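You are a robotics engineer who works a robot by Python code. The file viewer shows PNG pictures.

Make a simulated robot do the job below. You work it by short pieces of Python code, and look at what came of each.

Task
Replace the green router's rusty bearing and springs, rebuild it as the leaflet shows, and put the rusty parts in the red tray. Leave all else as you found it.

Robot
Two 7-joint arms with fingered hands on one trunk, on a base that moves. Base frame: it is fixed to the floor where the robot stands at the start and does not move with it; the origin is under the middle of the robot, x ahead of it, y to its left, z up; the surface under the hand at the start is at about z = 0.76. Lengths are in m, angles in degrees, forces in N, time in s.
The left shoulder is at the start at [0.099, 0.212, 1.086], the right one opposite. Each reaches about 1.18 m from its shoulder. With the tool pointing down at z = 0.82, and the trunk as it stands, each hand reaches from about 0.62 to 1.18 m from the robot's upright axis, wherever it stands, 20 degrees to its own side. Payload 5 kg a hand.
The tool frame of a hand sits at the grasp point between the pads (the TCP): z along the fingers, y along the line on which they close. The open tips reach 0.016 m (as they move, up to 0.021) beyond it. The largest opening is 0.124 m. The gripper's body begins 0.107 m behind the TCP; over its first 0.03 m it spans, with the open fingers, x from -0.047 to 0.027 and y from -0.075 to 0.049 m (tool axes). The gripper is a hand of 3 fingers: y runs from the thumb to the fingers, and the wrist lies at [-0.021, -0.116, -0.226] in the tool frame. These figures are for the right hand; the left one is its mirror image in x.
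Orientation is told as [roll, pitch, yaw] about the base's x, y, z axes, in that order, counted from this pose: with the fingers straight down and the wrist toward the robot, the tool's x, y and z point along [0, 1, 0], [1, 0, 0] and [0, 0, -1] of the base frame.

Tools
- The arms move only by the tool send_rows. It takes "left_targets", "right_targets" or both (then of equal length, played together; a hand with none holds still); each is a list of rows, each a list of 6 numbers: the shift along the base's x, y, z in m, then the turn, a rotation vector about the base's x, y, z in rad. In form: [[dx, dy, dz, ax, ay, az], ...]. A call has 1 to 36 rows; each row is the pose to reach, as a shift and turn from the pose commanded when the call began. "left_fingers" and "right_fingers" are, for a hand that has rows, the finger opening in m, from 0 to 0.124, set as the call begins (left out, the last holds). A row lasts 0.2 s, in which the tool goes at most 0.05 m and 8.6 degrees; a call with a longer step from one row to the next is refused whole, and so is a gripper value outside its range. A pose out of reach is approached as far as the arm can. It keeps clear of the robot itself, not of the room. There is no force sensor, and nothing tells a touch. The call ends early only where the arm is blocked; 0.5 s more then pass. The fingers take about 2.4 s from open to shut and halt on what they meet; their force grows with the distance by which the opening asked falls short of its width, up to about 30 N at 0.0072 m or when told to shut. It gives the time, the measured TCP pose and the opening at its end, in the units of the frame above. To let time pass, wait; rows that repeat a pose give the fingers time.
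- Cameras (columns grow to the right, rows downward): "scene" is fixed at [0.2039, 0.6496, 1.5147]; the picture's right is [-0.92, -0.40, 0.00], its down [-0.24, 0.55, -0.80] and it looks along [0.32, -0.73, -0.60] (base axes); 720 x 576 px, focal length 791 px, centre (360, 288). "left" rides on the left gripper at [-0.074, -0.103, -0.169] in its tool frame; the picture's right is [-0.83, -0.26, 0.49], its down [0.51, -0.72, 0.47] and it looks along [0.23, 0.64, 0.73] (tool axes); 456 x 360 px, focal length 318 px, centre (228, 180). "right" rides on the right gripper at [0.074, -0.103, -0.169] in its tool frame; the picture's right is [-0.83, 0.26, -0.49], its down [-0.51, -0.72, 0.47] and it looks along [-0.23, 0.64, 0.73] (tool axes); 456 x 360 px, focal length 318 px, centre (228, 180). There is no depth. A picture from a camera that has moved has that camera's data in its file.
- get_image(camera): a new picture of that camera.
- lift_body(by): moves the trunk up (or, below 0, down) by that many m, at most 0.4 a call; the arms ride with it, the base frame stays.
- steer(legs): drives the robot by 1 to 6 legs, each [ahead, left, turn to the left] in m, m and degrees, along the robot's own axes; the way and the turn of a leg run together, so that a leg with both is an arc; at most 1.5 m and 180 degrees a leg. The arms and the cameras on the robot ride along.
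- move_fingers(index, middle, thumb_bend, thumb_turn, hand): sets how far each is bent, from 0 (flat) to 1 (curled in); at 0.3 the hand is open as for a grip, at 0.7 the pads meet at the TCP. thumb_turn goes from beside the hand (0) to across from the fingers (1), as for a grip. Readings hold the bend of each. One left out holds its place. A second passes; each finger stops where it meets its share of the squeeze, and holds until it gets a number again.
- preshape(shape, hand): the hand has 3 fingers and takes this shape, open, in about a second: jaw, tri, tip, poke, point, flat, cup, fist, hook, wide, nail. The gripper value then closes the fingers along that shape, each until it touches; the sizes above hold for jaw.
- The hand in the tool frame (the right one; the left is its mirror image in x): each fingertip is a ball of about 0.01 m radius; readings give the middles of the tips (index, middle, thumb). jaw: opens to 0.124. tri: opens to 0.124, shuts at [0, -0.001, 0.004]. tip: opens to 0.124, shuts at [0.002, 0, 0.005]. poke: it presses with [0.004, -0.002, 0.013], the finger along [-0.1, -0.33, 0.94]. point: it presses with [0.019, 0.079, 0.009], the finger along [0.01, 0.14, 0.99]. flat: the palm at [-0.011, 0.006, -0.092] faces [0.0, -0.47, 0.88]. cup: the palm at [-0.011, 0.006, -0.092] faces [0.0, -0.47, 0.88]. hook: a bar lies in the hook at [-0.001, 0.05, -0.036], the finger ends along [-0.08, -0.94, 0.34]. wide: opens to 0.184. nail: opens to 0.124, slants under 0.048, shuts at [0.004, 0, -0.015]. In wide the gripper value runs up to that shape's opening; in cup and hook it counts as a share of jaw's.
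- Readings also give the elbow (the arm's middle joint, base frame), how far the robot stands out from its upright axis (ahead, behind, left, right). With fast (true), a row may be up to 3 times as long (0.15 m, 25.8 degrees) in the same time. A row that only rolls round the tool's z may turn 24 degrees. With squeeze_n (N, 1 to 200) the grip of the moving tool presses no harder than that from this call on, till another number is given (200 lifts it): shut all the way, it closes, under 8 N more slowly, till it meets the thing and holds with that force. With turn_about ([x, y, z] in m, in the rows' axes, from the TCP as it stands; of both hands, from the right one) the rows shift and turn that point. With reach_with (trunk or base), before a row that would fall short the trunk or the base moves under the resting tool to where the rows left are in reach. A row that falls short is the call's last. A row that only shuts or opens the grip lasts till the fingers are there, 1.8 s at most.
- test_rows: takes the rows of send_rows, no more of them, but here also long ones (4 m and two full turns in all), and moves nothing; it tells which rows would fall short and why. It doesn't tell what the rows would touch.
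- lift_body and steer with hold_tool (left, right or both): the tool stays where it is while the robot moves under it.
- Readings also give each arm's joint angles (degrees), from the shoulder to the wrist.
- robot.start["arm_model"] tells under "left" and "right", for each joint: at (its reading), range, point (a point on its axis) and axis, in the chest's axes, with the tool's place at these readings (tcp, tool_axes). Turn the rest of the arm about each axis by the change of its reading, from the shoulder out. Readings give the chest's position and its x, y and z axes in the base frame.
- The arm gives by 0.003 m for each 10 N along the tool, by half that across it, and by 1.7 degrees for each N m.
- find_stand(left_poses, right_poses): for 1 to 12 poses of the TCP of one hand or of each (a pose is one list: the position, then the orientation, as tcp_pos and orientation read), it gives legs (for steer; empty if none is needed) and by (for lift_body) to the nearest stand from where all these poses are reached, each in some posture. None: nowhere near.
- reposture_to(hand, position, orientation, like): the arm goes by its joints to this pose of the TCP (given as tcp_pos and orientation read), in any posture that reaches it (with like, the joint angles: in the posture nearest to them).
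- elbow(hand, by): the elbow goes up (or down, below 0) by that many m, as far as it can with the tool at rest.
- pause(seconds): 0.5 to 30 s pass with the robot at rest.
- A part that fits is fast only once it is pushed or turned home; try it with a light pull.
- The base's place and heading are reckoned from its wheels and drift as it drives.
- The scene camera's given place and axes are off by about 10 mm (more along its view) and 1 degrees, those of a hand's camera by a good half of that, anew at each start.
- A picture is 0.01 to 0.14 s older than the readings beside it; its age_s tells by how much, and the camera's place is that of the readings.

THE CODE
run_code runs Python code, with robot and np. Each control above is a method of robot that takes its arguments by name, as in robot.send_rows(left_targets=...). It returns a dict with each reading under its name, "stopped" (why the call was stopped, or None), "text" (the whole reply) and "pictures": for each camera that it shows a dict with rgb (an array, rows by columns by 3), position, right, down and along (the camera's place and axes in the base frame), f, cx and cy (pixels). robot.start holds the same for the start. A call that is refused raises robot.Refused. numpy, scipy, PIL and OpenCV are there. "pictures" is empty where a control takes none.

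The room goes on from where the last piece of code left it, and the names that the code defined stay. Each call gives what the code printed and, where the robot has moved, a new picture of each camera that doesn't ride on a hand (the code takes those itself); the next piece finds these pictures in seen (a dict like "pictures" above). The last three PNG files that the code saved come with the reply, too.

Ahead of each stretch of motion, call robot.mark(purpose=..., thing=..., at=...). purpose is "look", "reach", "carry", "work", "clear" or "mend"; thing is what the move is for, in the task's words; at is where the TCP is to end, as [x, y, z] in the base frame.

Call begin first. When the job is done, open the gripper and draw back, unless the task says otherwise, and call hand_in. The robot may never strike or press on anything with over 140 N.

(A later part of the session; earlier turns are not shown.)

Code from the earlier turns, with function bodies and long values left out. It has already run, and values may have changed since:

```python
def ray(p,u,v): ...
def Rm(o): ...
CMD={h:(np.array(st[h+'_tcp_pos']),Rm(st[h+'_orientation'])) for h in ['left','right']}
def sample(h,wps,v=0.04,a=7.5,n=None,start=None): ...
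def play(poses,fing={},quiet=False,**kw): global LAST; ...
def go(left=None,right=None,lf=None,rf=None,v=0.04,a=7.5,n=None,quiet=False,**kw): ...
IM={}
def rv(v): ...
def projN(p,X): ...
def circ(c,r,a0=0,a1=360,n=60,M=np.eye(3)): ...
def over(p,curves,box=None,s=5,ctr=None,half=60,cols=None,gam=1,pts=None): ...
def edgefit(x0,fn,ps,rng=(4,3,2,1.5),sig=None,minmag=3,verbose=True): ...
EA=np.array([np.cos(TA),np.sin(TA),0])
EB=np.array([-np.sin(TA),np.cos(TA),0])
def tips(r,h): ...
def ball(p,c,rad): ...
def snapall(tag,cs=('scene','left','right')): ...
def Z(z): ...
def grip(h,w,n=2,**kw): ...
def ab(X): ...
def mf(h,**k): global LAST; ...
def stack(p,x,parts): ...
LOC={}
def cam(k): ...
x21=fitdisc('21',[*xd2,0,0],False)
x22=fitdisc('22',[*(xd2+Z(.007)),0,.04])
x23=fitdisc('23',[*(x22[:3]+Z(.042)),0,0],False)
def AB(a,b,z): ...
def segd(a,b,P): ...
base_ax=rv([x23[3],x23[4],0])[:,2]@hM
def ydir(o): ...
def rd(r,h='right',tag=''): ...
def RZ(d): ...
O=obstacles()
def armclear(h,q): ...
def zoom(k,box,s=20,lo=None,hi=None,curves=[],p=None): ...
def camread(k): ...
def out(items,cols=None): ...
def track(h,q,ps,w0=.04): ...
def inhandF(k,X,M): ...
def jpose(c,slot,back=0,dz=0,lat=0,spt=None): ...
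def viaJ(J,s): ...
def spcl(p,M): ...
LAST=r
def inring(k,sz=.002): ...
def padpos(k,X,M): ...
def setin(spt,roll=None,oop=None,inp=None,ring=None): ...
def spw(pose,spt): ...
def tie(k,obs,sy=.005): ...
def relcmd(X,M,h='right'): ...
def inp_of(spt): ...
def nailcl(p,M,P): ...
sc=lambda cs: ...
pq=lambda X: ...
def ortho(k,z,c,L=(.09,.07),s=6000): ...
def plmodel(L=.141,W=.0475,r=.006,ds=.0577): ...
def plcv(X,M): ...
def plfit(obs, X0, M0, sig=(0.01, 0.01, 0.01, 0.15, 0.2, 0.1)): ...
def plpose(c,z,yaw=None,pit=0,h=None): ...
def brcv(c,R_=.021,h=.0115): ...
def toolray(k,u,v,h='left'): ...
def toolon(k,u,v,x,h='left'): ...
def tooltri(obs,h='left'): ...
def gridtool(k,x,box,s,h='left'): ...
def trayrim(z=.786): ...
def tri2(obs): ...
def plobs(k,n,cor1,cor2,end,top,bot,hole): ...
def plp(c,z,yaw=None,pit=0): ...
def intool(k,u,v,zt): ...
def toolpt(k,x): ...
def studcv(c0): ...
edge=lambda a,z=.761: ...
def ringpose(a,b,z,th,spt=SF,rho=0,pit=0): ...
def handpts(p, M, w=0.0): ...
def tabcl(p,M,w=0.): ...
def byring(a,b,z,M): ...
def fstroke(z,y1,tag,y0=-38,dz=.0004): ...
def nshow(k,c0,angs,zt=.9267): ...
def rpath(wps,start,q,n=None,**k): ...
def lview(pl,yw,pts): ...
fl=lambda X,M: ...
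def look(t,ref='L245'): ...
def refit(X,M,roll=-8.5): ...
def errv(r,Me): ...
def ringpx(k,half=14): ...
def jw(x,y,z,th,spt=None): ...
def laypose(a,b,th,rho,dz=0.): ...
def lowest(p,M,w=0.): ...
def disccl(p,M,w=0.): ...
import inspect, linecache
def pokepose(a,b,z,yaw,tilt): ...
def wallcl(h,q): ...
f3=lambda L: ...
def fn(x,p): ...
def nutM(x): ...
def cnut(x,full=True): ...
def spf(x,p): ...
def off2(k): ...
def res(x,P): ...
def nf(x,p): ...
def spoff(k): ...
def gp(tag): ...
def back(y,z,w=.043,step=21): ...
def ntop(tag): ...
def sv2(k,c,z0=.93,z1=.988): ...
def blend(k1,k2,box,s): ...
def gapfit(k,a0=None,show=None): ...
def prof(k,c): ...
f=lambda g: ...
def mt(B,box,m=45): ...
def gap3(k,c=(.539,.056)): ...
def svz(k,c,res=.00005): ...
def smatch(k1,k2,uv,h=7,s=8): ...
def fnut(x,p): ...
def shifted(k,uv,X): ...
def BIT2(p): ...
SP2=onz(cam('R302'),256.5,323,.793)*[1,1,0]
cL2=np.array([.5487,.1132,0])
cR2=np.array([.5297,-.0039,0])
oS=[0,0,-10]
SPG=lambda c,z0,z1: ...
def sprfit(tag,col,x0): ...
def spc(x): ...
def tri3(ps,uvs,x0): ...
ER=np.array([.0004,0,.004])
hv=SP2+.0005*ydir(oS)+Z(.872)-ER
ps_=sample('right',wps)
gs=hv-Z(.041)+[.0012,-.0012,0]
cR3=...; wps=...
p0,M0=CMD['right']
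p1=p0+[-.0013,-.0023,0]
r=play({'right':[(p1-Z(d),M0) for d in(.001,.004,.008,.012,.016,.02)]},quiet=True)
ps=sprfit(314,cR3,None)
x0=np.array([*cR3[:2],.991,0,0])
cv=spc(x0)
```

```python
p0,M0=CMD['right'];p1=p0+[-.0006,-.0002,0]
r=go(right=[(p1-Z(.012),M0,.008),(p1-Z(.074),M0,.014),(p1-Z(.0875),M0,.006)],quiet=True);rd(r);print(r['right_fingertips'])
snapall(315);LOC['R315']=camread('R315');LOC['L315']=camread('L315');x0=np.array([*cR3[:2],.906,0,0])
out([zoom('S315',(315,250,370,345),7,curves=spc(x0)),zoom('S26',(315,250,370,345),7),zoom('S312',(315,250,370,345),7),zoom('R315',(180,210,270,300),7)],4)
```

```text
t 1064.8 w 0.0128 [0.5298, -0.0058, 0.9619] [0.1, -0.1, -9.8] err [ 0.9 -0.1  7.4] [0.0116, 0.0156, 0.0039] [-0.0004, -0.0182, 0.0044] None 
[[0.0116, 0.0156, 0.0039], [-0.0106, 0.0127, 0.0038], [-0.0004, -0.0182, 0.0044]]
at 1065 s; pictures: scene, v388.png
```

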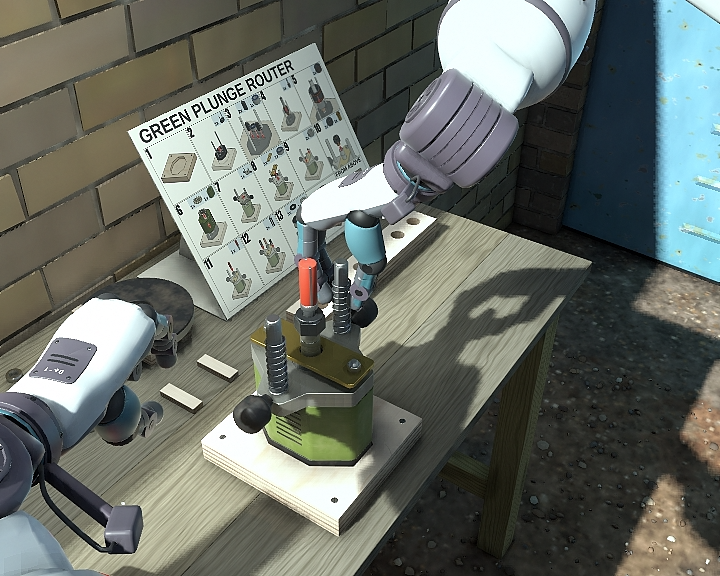

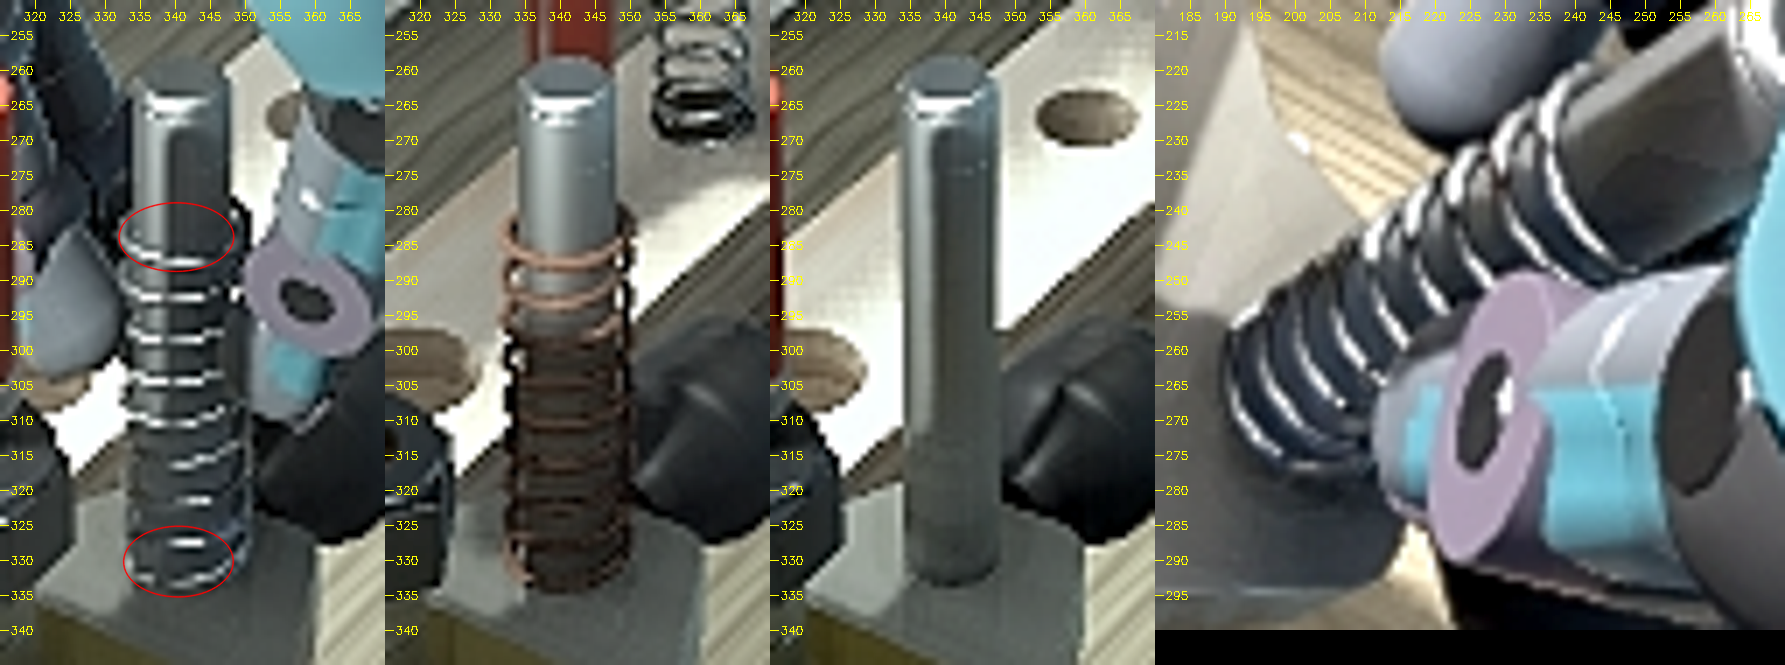

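```python
for k in('R21','R22','R23','R24','R25'):
    l=IM[k]['last'];print(k,l['right_gripper_width'],l['right_fingertips'],l['right_tcp_pos'],l['right_orientation'],l['right_bend'])
print(x21,x22,x23,base_ax)
def bitcv(p,c,h): return stack(p,np.r_[c[:2],c[2]+h],[('c',.009,0),('s',.009,-.03,0)])
ims=[]
for k,s,h in(('S23',9,45),('L23',7,58),('R23',5,80)):
    p=cam(k);ims.append(over(p,bitcv(p,x23,.0125)+[circ(x23[:3],.0258)],ctr=x23[:3]+Z(.012)-.012*EA,half=h,s=s,gam=.7))
out(ims,3)
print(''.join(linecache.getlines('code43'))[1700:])
```

```text
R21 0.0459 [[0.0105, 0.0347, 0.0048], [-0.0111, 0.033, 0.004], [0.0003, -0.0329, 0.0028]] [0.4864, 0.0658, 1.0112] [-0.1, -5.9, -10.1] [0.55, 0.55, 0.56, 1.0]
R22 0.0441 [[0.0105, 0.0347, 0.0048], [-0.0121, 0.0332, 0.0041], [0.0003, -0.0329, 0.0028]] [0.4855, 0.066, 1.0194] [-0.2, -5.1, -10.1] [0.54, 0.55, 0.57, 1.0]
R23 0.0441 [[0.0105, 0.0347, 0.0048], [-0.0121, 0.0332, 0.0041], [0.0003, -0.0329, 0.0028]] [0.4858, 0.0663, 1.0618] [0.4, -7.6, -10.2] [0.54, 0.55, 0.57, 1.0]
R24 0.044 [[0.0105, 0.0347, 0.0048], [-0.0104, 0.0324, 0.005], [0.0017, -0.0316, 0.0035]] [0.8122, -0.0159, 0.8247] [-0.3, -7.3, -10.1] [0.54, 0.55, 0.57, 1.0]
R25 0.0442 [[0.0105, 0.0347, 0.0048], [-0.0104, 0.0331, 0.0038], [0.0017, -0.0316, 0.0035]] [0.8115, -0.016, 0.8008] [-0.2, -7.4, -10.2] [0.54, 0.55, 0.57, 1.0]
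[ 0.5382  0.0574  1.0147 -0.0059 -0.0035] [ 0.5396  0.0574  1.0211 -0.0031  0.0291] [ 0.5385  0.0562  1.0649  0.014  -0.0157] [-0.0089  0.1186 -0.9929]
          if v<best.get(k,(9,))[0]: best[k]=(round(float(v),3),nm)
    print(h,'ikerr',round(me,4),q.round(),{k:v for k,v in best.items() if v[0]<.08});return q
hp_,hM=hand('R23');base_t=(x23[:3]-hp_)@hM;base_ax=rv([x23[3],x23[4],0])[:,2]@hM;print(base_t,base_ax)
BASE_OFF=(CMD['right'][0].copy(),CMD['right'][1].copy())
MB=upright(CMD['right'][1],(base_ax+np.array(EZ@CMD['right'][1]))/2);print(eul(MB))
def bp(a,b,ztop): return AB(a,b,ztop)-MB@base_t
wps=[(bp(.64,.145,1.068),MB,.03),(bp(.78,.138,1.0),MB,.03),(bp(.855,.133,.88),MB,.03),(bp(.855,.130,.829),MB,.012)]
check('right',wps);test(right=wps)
at 1065 s; pictures: v389.png
```

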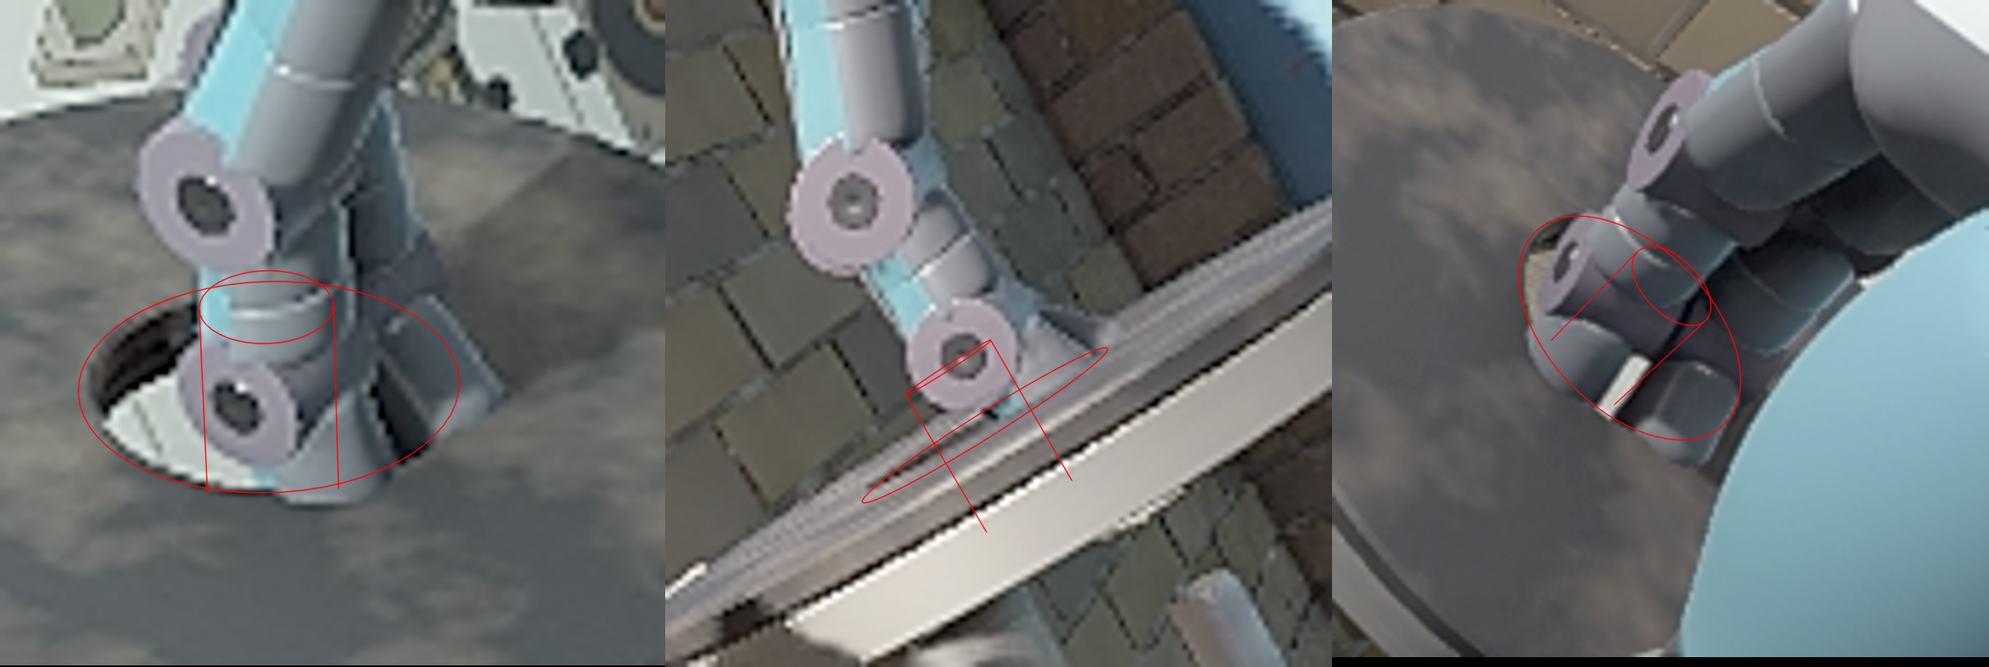

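```python
p0,M0=CMD['right']
robot.mark(purpose='clear',thing='second new spring',at=[float(v) for v in p0+Z(.09)])
r=play({'right':[(p0+Z(.002),M0)]*3},{'right':.028},quiet=True,squeeze_n=200);rd(r)
r=go(right=[(p0+Z(.014),oS,.008),(p0+Z(.085),oS,.03),(p0+Z(.105)+.03*EA,oS,.03)],quiet=True)
r=mf('right',index=.31,middle=.31)
MG=Rm([0,-7,-10.3]);ER=np.array([.0004,0,.004]);cB=AB(.856,.1296,.8005);BT=np.array([-.0005,.0765,0.])
def basehand(c,M=MG,depth=.0065):
    # fingertip centres 'depth' under the disc top, disc centre 20.5 mm beyond the loaded fingertips
    return c-.0205*EA-Z(depth)-M@[-.0003,.056,.0045]
gb=basehand(cB)-ER;print(gb)
robot.mark(purpose='reach',thing="router's base",at=[float(v) for v in gb])
wps=[([.67,-.005,1.03],MG),(gb+[-.015,0,.10],MG),(gb+Z(.026),MG,.022)]
ps_=sample('right',wps);qR=np.array(LAST['right_joint angles']);tR=track('right',qR,ps_+[(gb,MG)]);print(f3(armclear('right',q) for q,e in tR),tR[-1])
r=play({'right':ps_},quiet=True);rd(r);print(r['right_fingertips'],r['right_bend'])
snapall(316);LOC['R316']=camread('R316');LOC['L316']=camread('L316');T=tips(r,'right');print(np.array([ab(t-cB) for t in T]))
out([over(cam(c+'316'),[circ(cB,.08),circ(cB,.0258)]+[ball(cam(c+'316'),t,.009) for t in T],ctr=cB+Z(.02)-.02*EA,half=h,s=s,gam=.7) for c,h,s in(('S',75,6),('R',112,4))],2)
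```

```text
t 1066.0 w 0.0276 [0.5283, -0.0059, 0.9599] [0.2, 0.0, -9.9] err [-0.6 -0.2  3.4] [0.0116, 0.0231, 0.0044] [-0.0014, -0.0245, 0.0035] None 
right t 1069.2 w 0.0737 [0.35, 0.31, 0.51, 1.0] tips [[0.0086, 0.0632, 0.0051], [-0.0155, 0.0697, 0.0053], [-0.0014, -0.0245, 0.0035]] err [-0.8  0.4  3.2] [0.2, 0.0, -9.9] None
[ 0.7896 -0.0115  0.7876]
[0.107, 0.116, 0.125, 0.115, 0.096, 0.085, 0.071, 0.068, 0.062, 0.061, 0.059, 0.055, 0.033] (array([ 121.9036,   20.5564, -113.7322,   83.1706, -135.3168,   61.2443,  -85.396 ]), np.float64(2.8177377798042847e-16))
 t 1072.1 w 0.0763 [0.7883, -0.0106, 0.8184] [-0.1, -6.8, -10.2] err [-1.3  0.9  4.8] [0.0089, 0.0664, 0.0056] [-0.0014, -0.0245, 0.0035] None 
[[0.0089, 0.0664, 0.0056], [-0.0155, 0.0697, 0.0053], [-0.0014, -0.0245, 0.0035]] [0.32, 0.31, 0.5, 1.0]
[[-0.0119  0.0099  0.0202]
 [-0.0086 -0.0145  0.0209]
 [-0.1024 -0.0005  0.0115]]
at 1072 s; pictures: scene, v390.png
```

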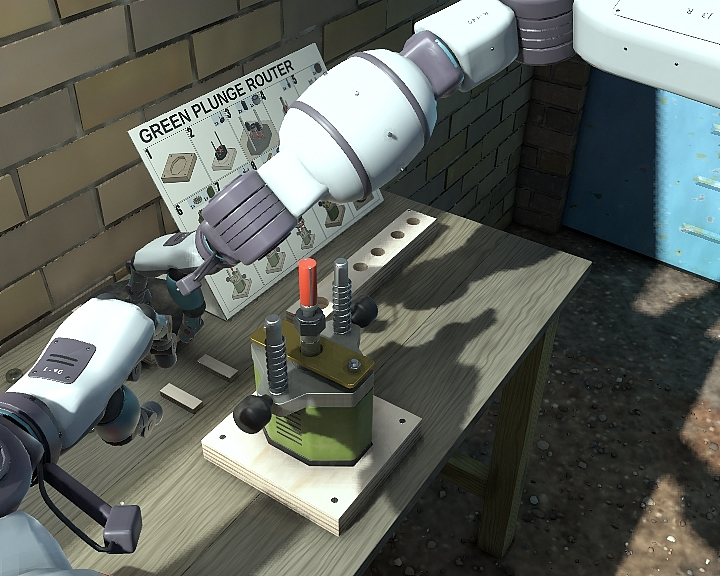

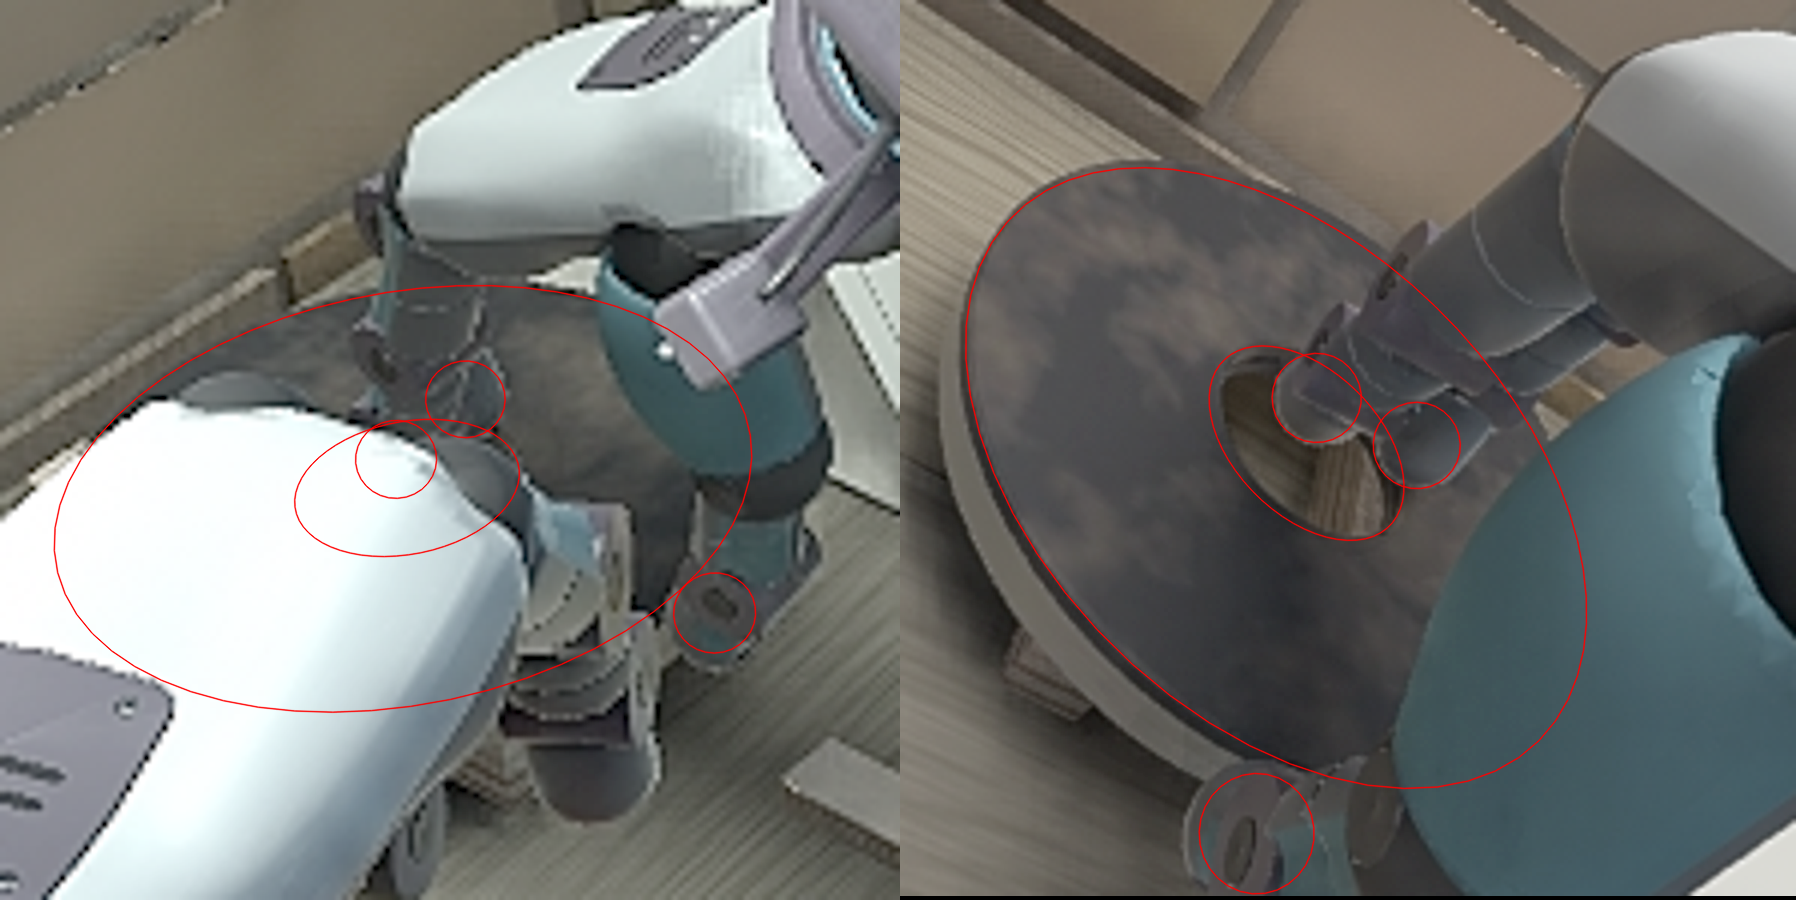

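```python
p0,M0=CMD['right'];g=p0+.002*EA+.0023*EB-Z(.0265)
r=go(right=[(g+Z(.015),M0,.01),(g,M0,.007)],quiet=True);rd(r);print(np.array([ab(t-cB) for t in tips(r,'right')]))
r=mf('right',index=.46,middle=.46,thumb_bend=.76);print(np.array([ab(t-cB) for t in tips(r,'right')]))
snapall(317,['right','scene']);LOC['R317']=camread('R317')
out([over(cam('R317'),[circ(cB,.08),circ(cB,.0258)],ctr=cB-.02*EA,half=120,s=4,gam=.7)])
```

```text
t 1073.5 w 0.0813 [0.7905, -0.0104, 0.7898] [-0.2, -6.9, -10.0] err [-1.5 -0.8  2.7] [0.0093, 0.0717, 0.0033] [-0.0014, -0.0245, 0.0035] None 
[[-0.0048  0.0112 -0.0054]
 [-0.0065 -0.0136 -0.0075]
 [-0.1003 -0.     -0.0171]]
right t 1074.8 w 0.0618 [0.33, 0.41, 0.77, 1.0] tips [[0.0074, 0.0673, 0.0045], [-0.0164, 0.054, 0.0063], [0.0039, -0.0099, 0.0036]] err [-2.1 -0.8  3.9] [0.3, -6.3, -10.2] None
[[-0.0096  0.0089 -0.0065]
 [-0.0226 -0.0149 -0.0099]
 [-0.0864  0.0053 -0.0141]]
at 1076 s; pictures: scene, v391.png
```

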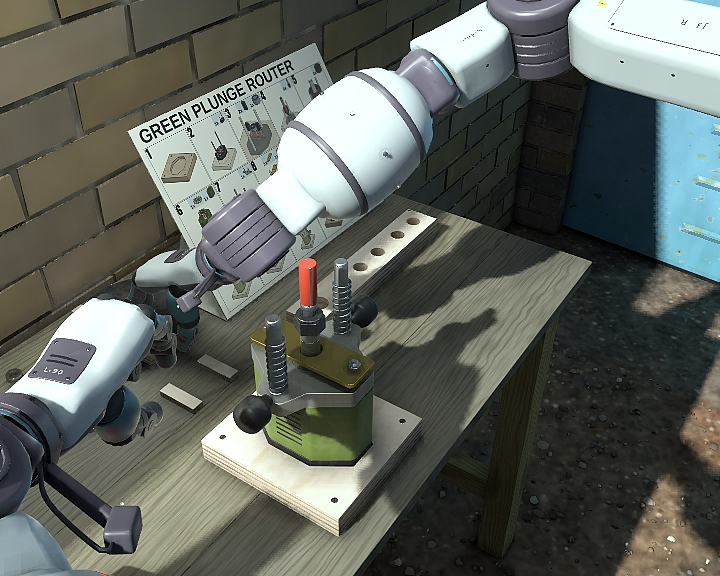

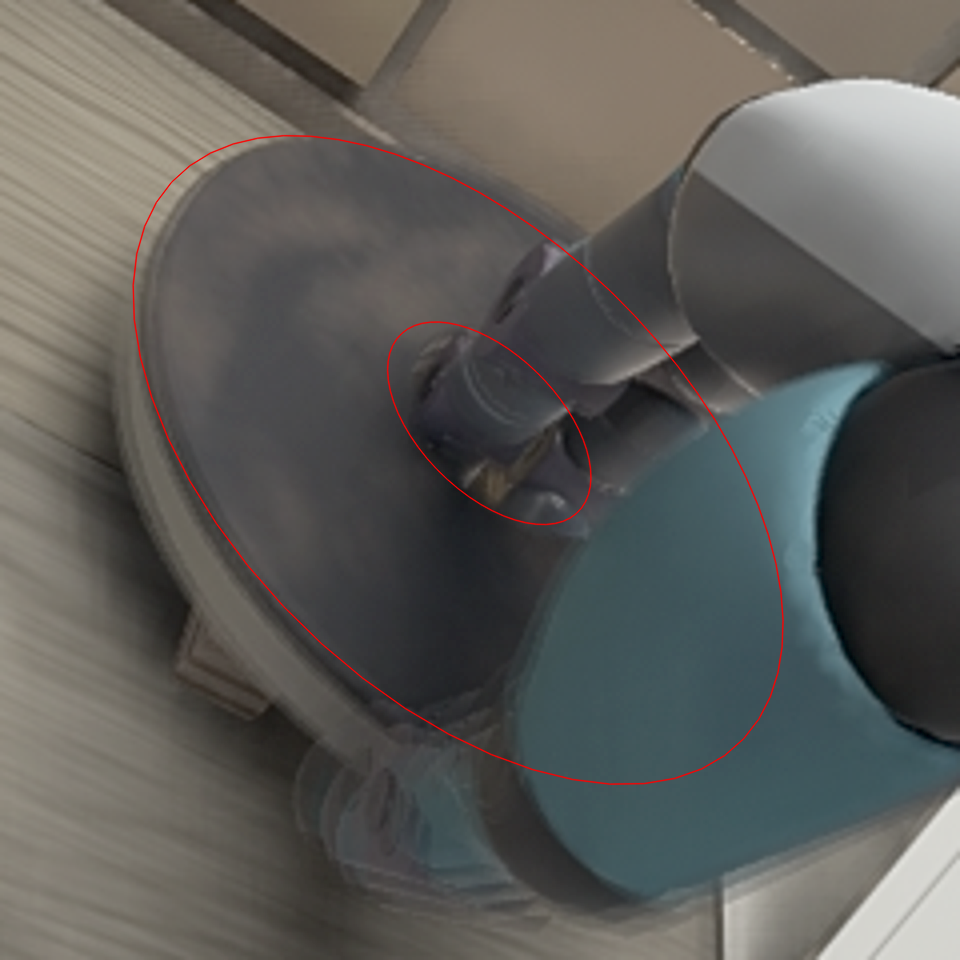

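```python
r=robot.pause(seconds=.5);LAST=r;rd(r);print(r['right_fingertips'],r['right_bend']);print(np.array([ab(t-cB) for t in tips(r,'right')]))
snapall(318);LOC['R318']=camread('R318');LOC['L318']=camread('L318')
out([over(cam('R318'),[circ(cB,.08),circ(cB,.0258)],ctr=cB-.02*EA,half=120,s=4,gam=.7),over(cam('S318'),[circ(cB,.08),circ(cB,.0258)],ctr=cB,half=80,s=6,gam=.7),over(cam('L318'),[circ(cB,.08),circ(cB,.0258)],ctr=cB,half=70,s=6,gam=.7)],2)
```

```text
t 1076.1 w 0.0631 [0.7901, -0.0104, 0.79] [0.2, -6.5, -10.0] err [-1.9 -0.8  2.9] [0.0093, 0.0629, 0.0058] [-0.0062, -0.0133, 0.005] None 
[[0.0093, 0.0629, 0.0058], [-0.0147, 0.0514, 0.0063], [-0.0062, -0.0133, 0.005]] [0.35, 0.43, 0.76, 1.0]
[[-0.0137  0.0111 -0.0091]
 [-0.0249 -0.013  -0.011 ]
 [-0.0894 -0.0048 -0.017 ]]
at 1076 s; pictures: scene, v392.png
```

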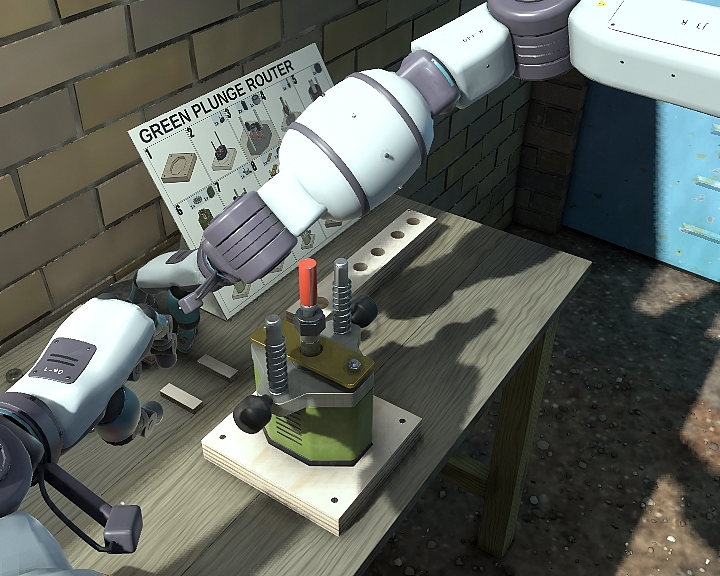

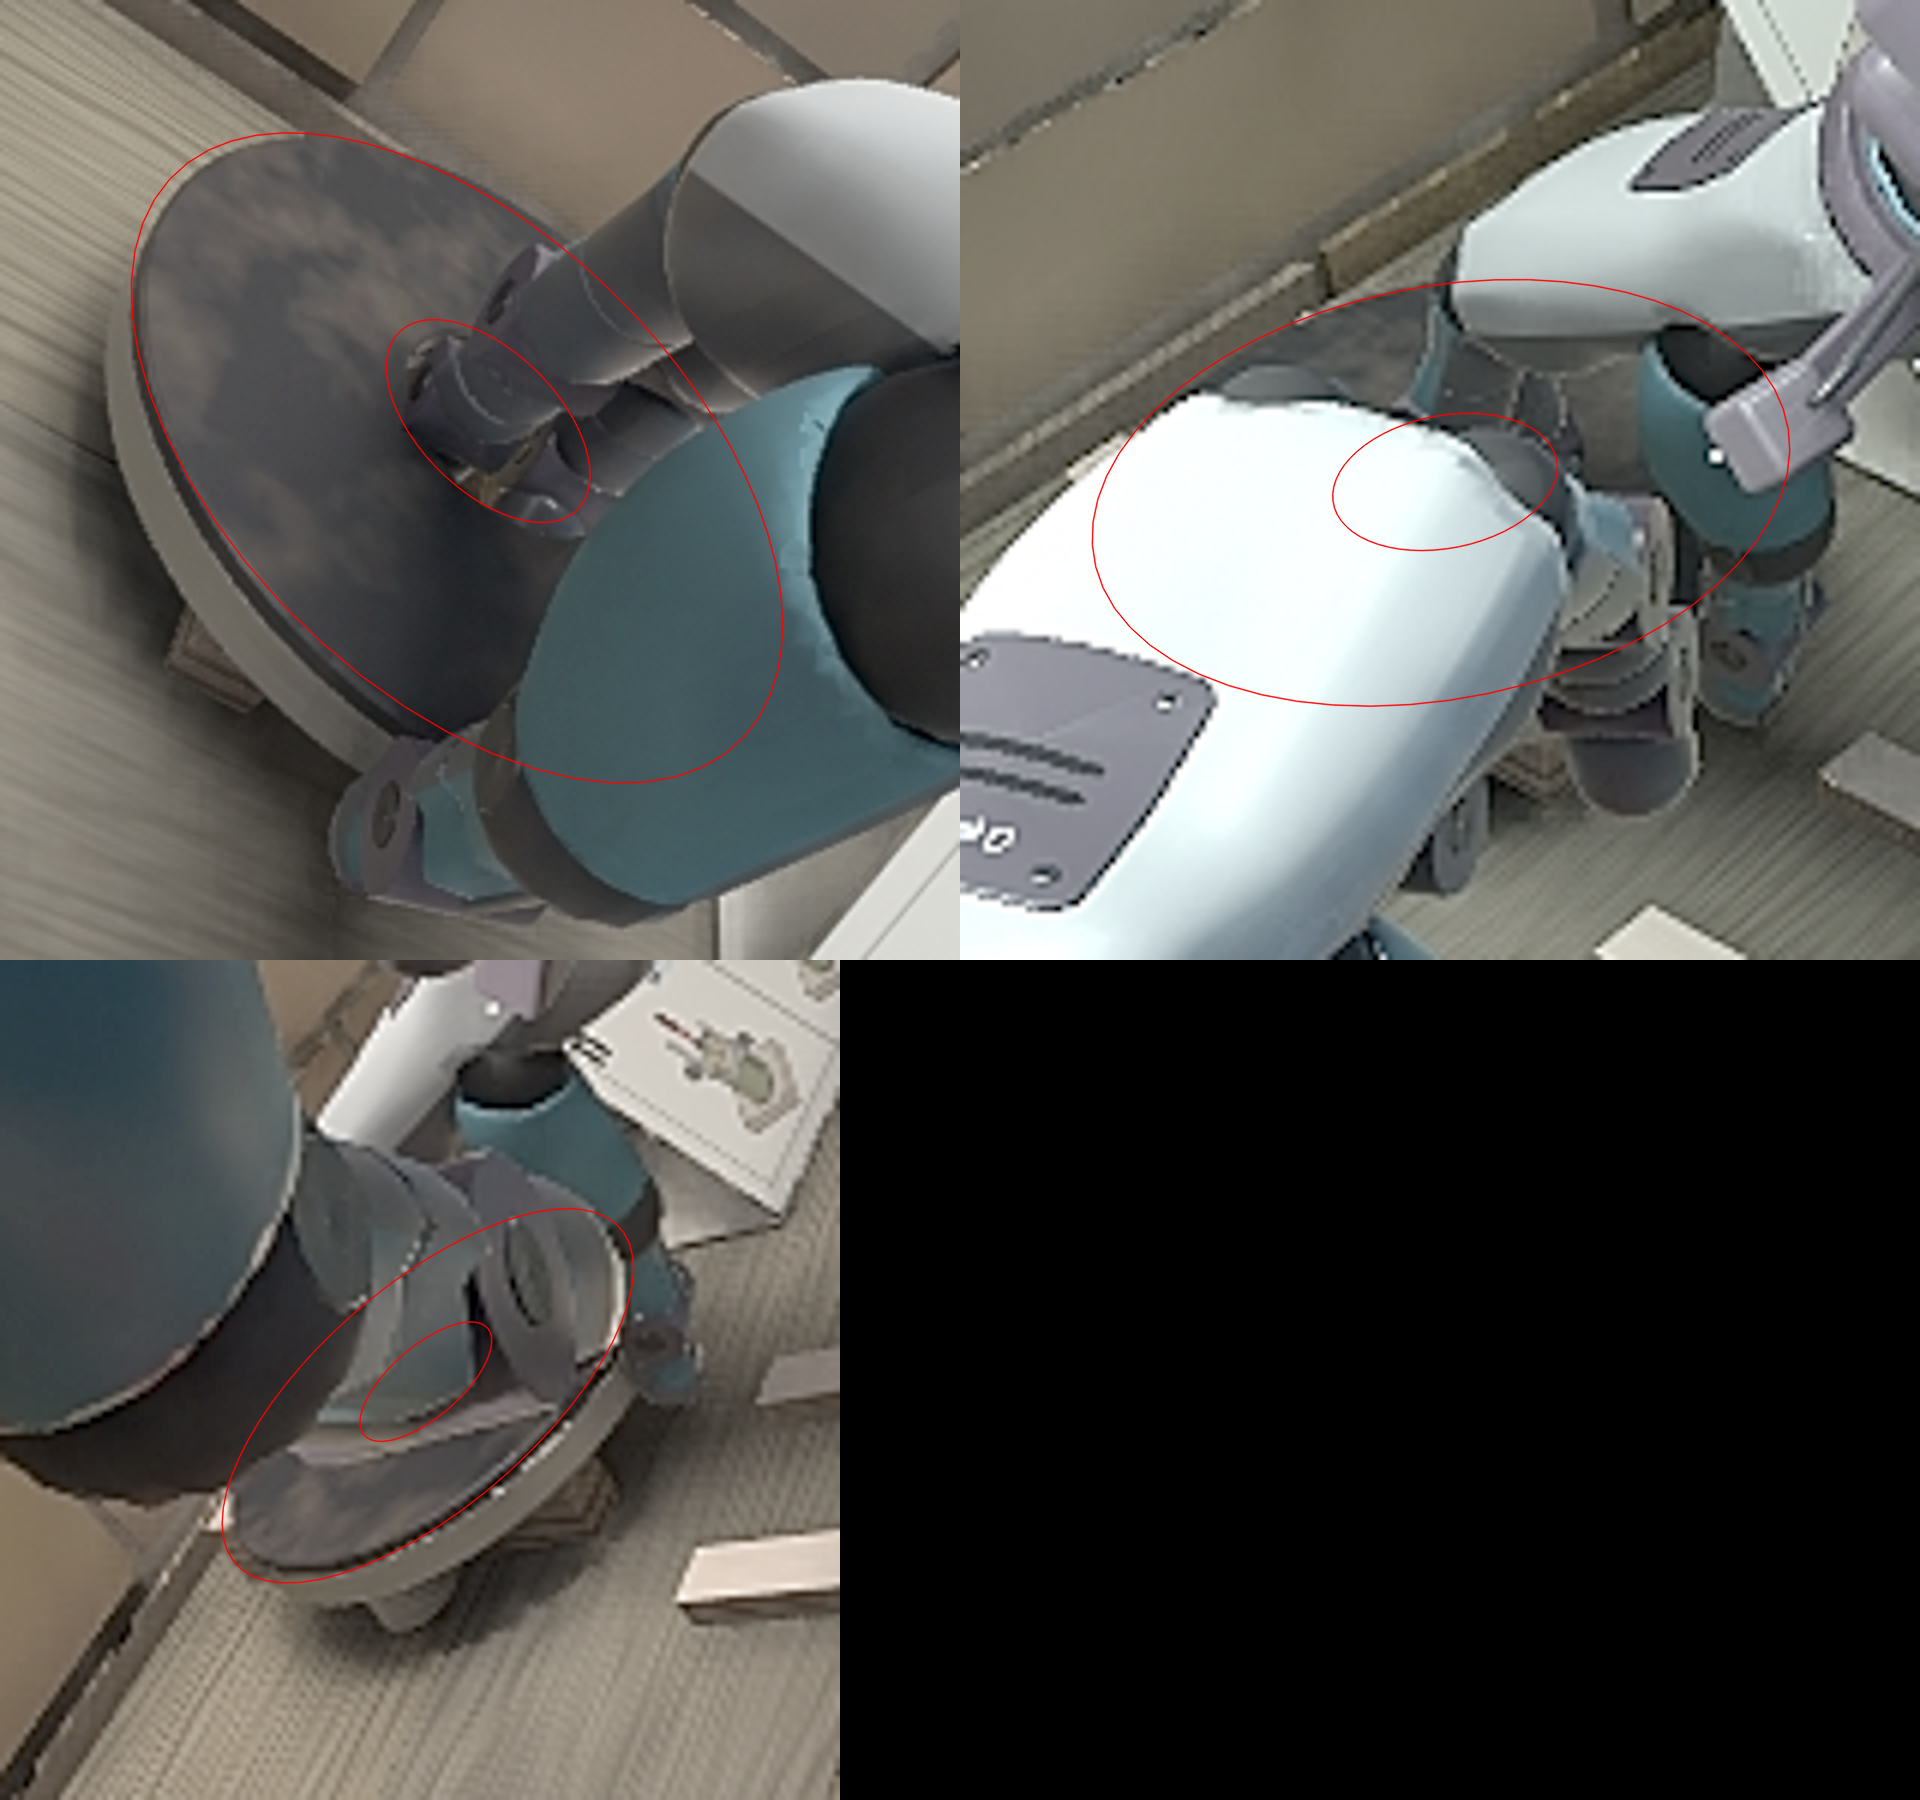

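```python
snapall(319,['right','left']);LOC['R319']=camread('R319');LOC['L319']=camread('L319')
def DSC(p,x,top=(-20,175),low=(75,172)):
    M=RZ(-10.3);M=rv([x[3],x[4],0])@M;c=np.array(x[:3])
    if p['cam']=='right': return [circ(c,.0795,-10,60,40,M),circ(c-M[:,2]*.0165,.0805,115,160,30,M),circ(c-M[:,2]*.0045,.0805,110,160,30,M)]
    return [circ(c,.0795,60,110,30,M),circ(c-M[:,2]*.0165,.0805,80,170,40,M),circ(c-M[:,2]*.0045,.0805,80,170,40,M)]
snapk=[('R316','L316'),('R319','L319')];xs=[]
for kr,kl in snapk:
    ps=[cam(kr),cam(kl)];x=edgefit([*cB,0,0],lambda x,p:DSC(p,x),ps,rng=(4,3,2,1.5,1.2),sig=[.01,.01,.002,.05,.05]);xs.append(x);print(ab(x[:3]),np.degrees(ab(np.r_[x[3:],0])))
x=xs[1];out([over(cam('R316'),DSC(cam('R316'),xs[0]),ctr=cB-.02*EA,half=120,s=4,gam=.7),over(cam('R319'),DSC(cam('R319'),x),ctr=cB-.02*EA,half=120,s=4,gam=.7),over(cam('L316'),DSC(cam('L316'),xs[0]),ctr=cB,half=55,s=8,gam=.7),over(cam('L319'),DSC(cam('L319'),x),ctr=cB,half=55,s=8,gam=.7)],2)
```

```text
fit [ 0.8637 -0.0251  0.8049 -0.0022 -0.0033] [(95, np.float64(0.2)), (100, np.float64(0.21))]
[0.8542 0.1297 0.8049] [-0.0917 -0.2063  0.    ]
fit [ 0.859  -0.0271  0.8054 -0.008  -0.0045] [(97, np.float64(0.2)), (110, np.float64(0.22))]
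[0.85   0.127  0.8054] [-0.4068 -0.3323  0.    ]
at 1076 s; pictures: v393.png
```

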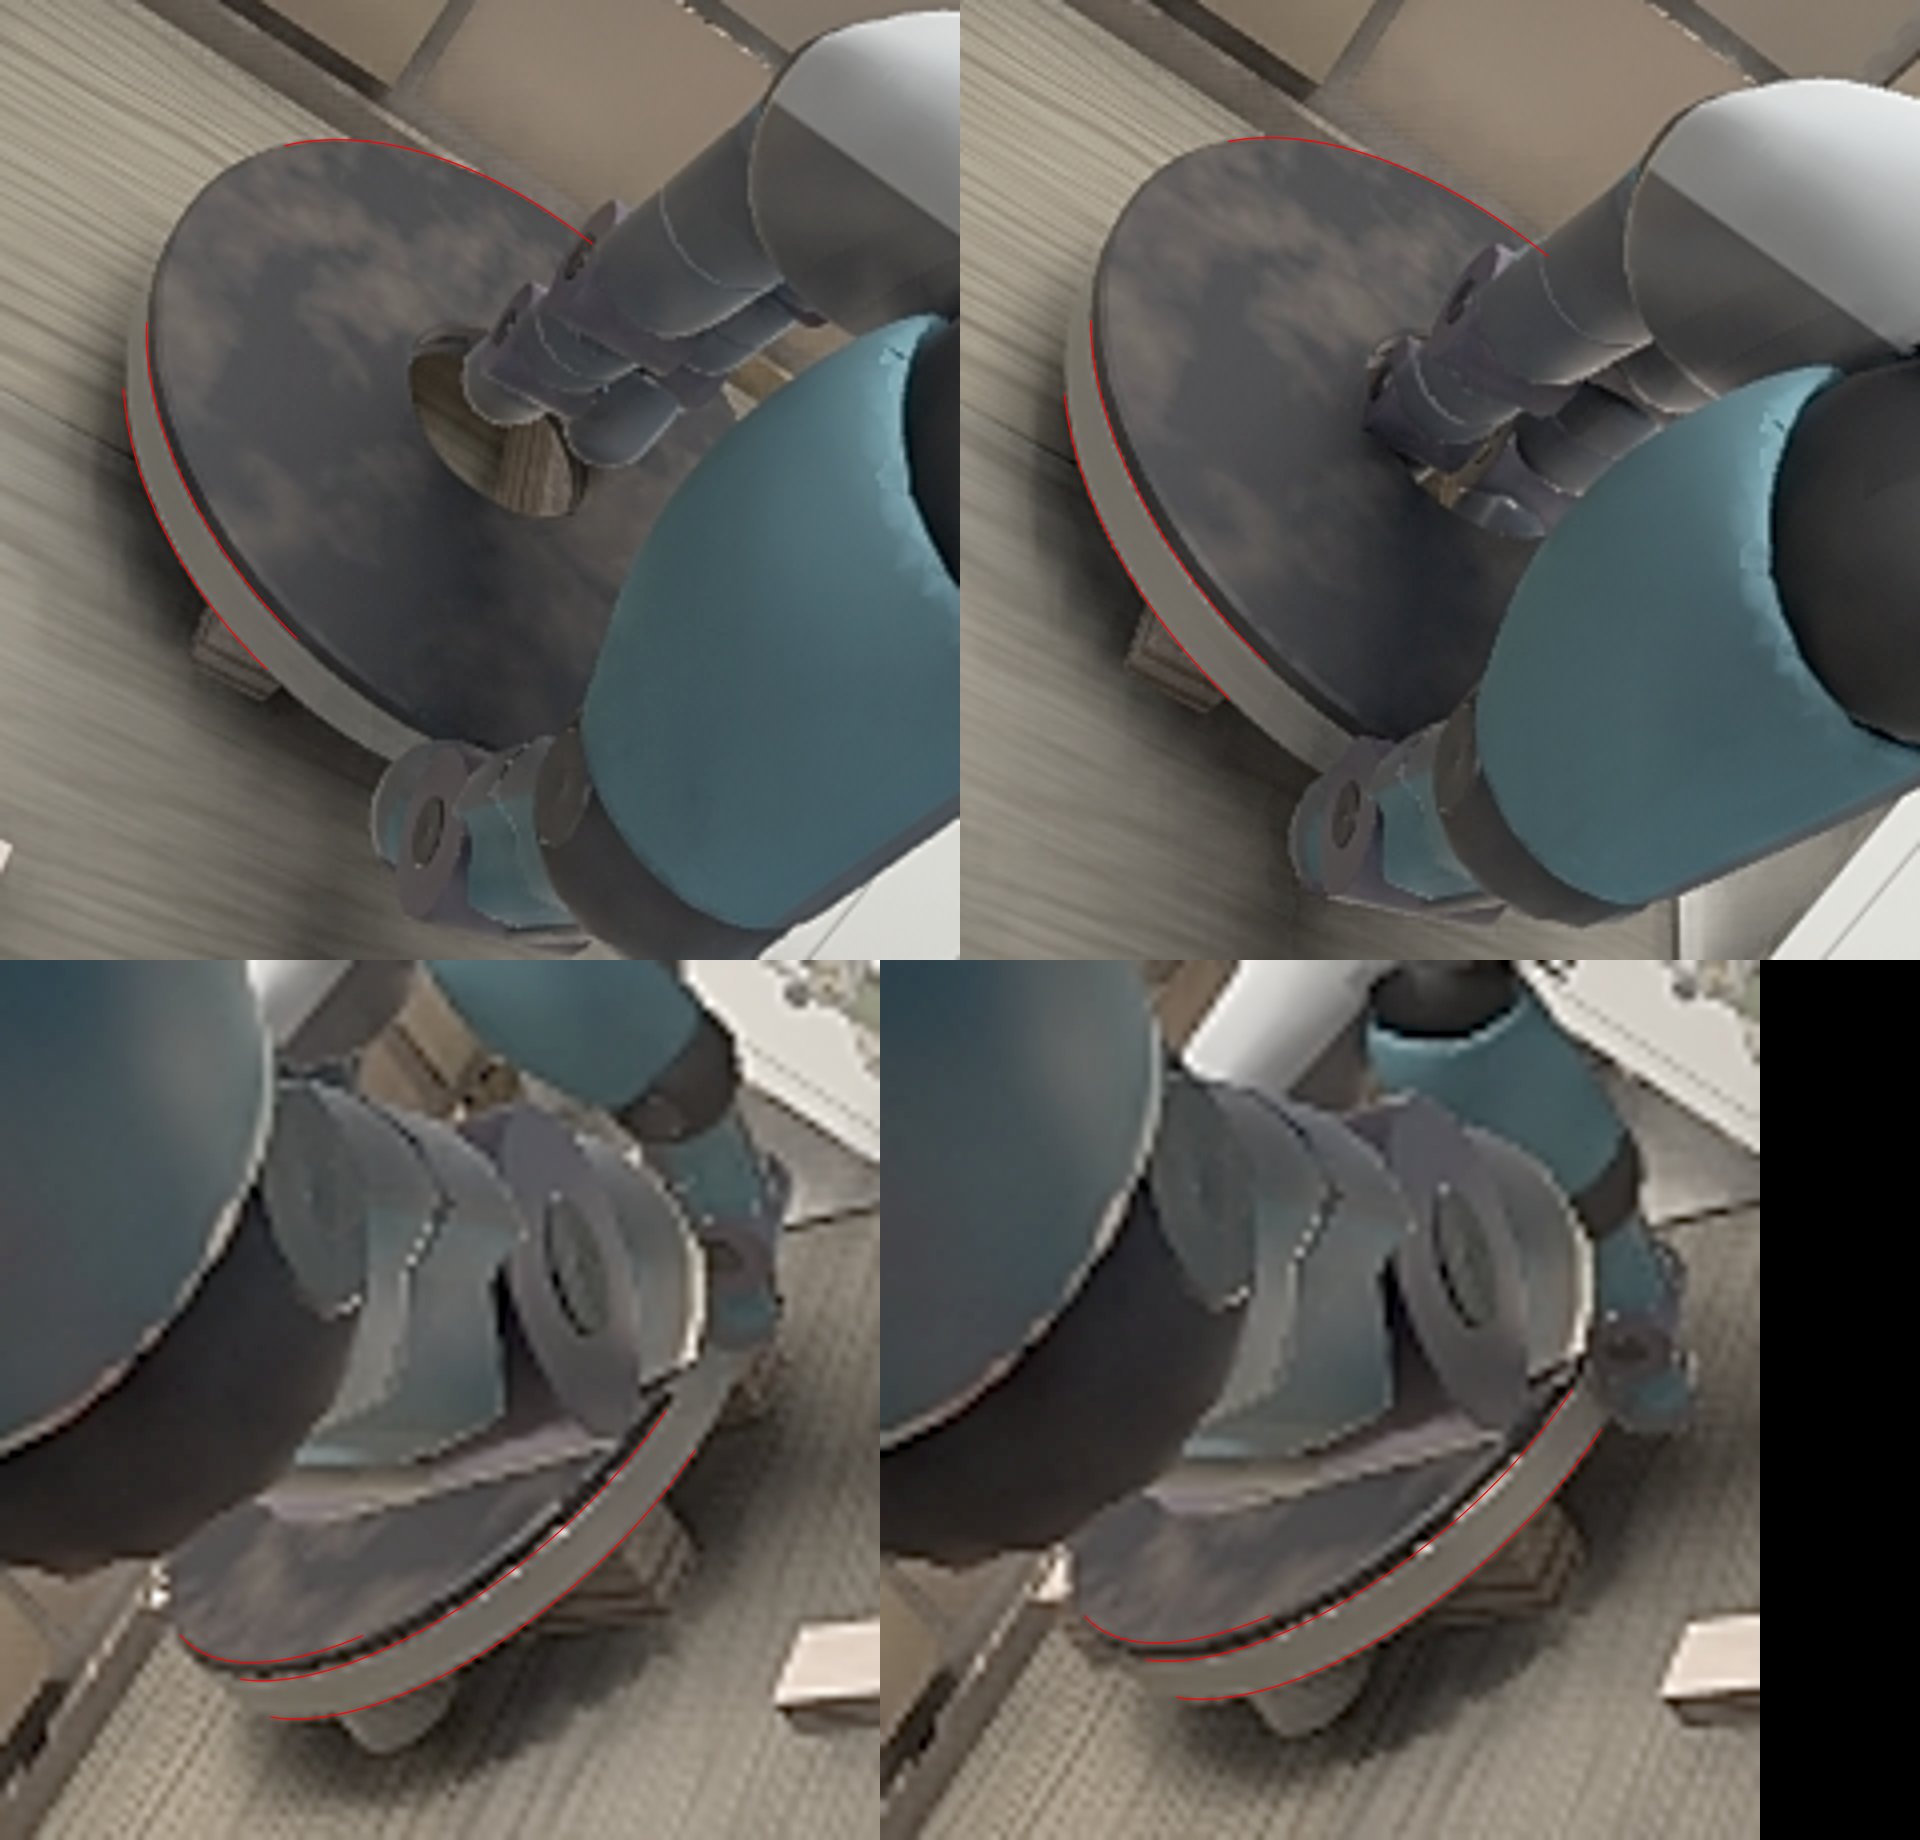

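```python
def toolonx(k,uv,x):
    p=camread(k);o,d=ray(p,*uv);P,M=IM[k]['read'];o=M.T@(o-P);d=M.T@d;return o+d*(x-o[0])/d[0]
out([zoom('R316',(205,120,315,215),8),zoom('R319',(205,120,315,215),8),zoom('R23',(195,150,305,245),8),zoom('R12',(195,130,305,225),8)],2)
```

```text
at 1076 s; pictures: v394.png
```

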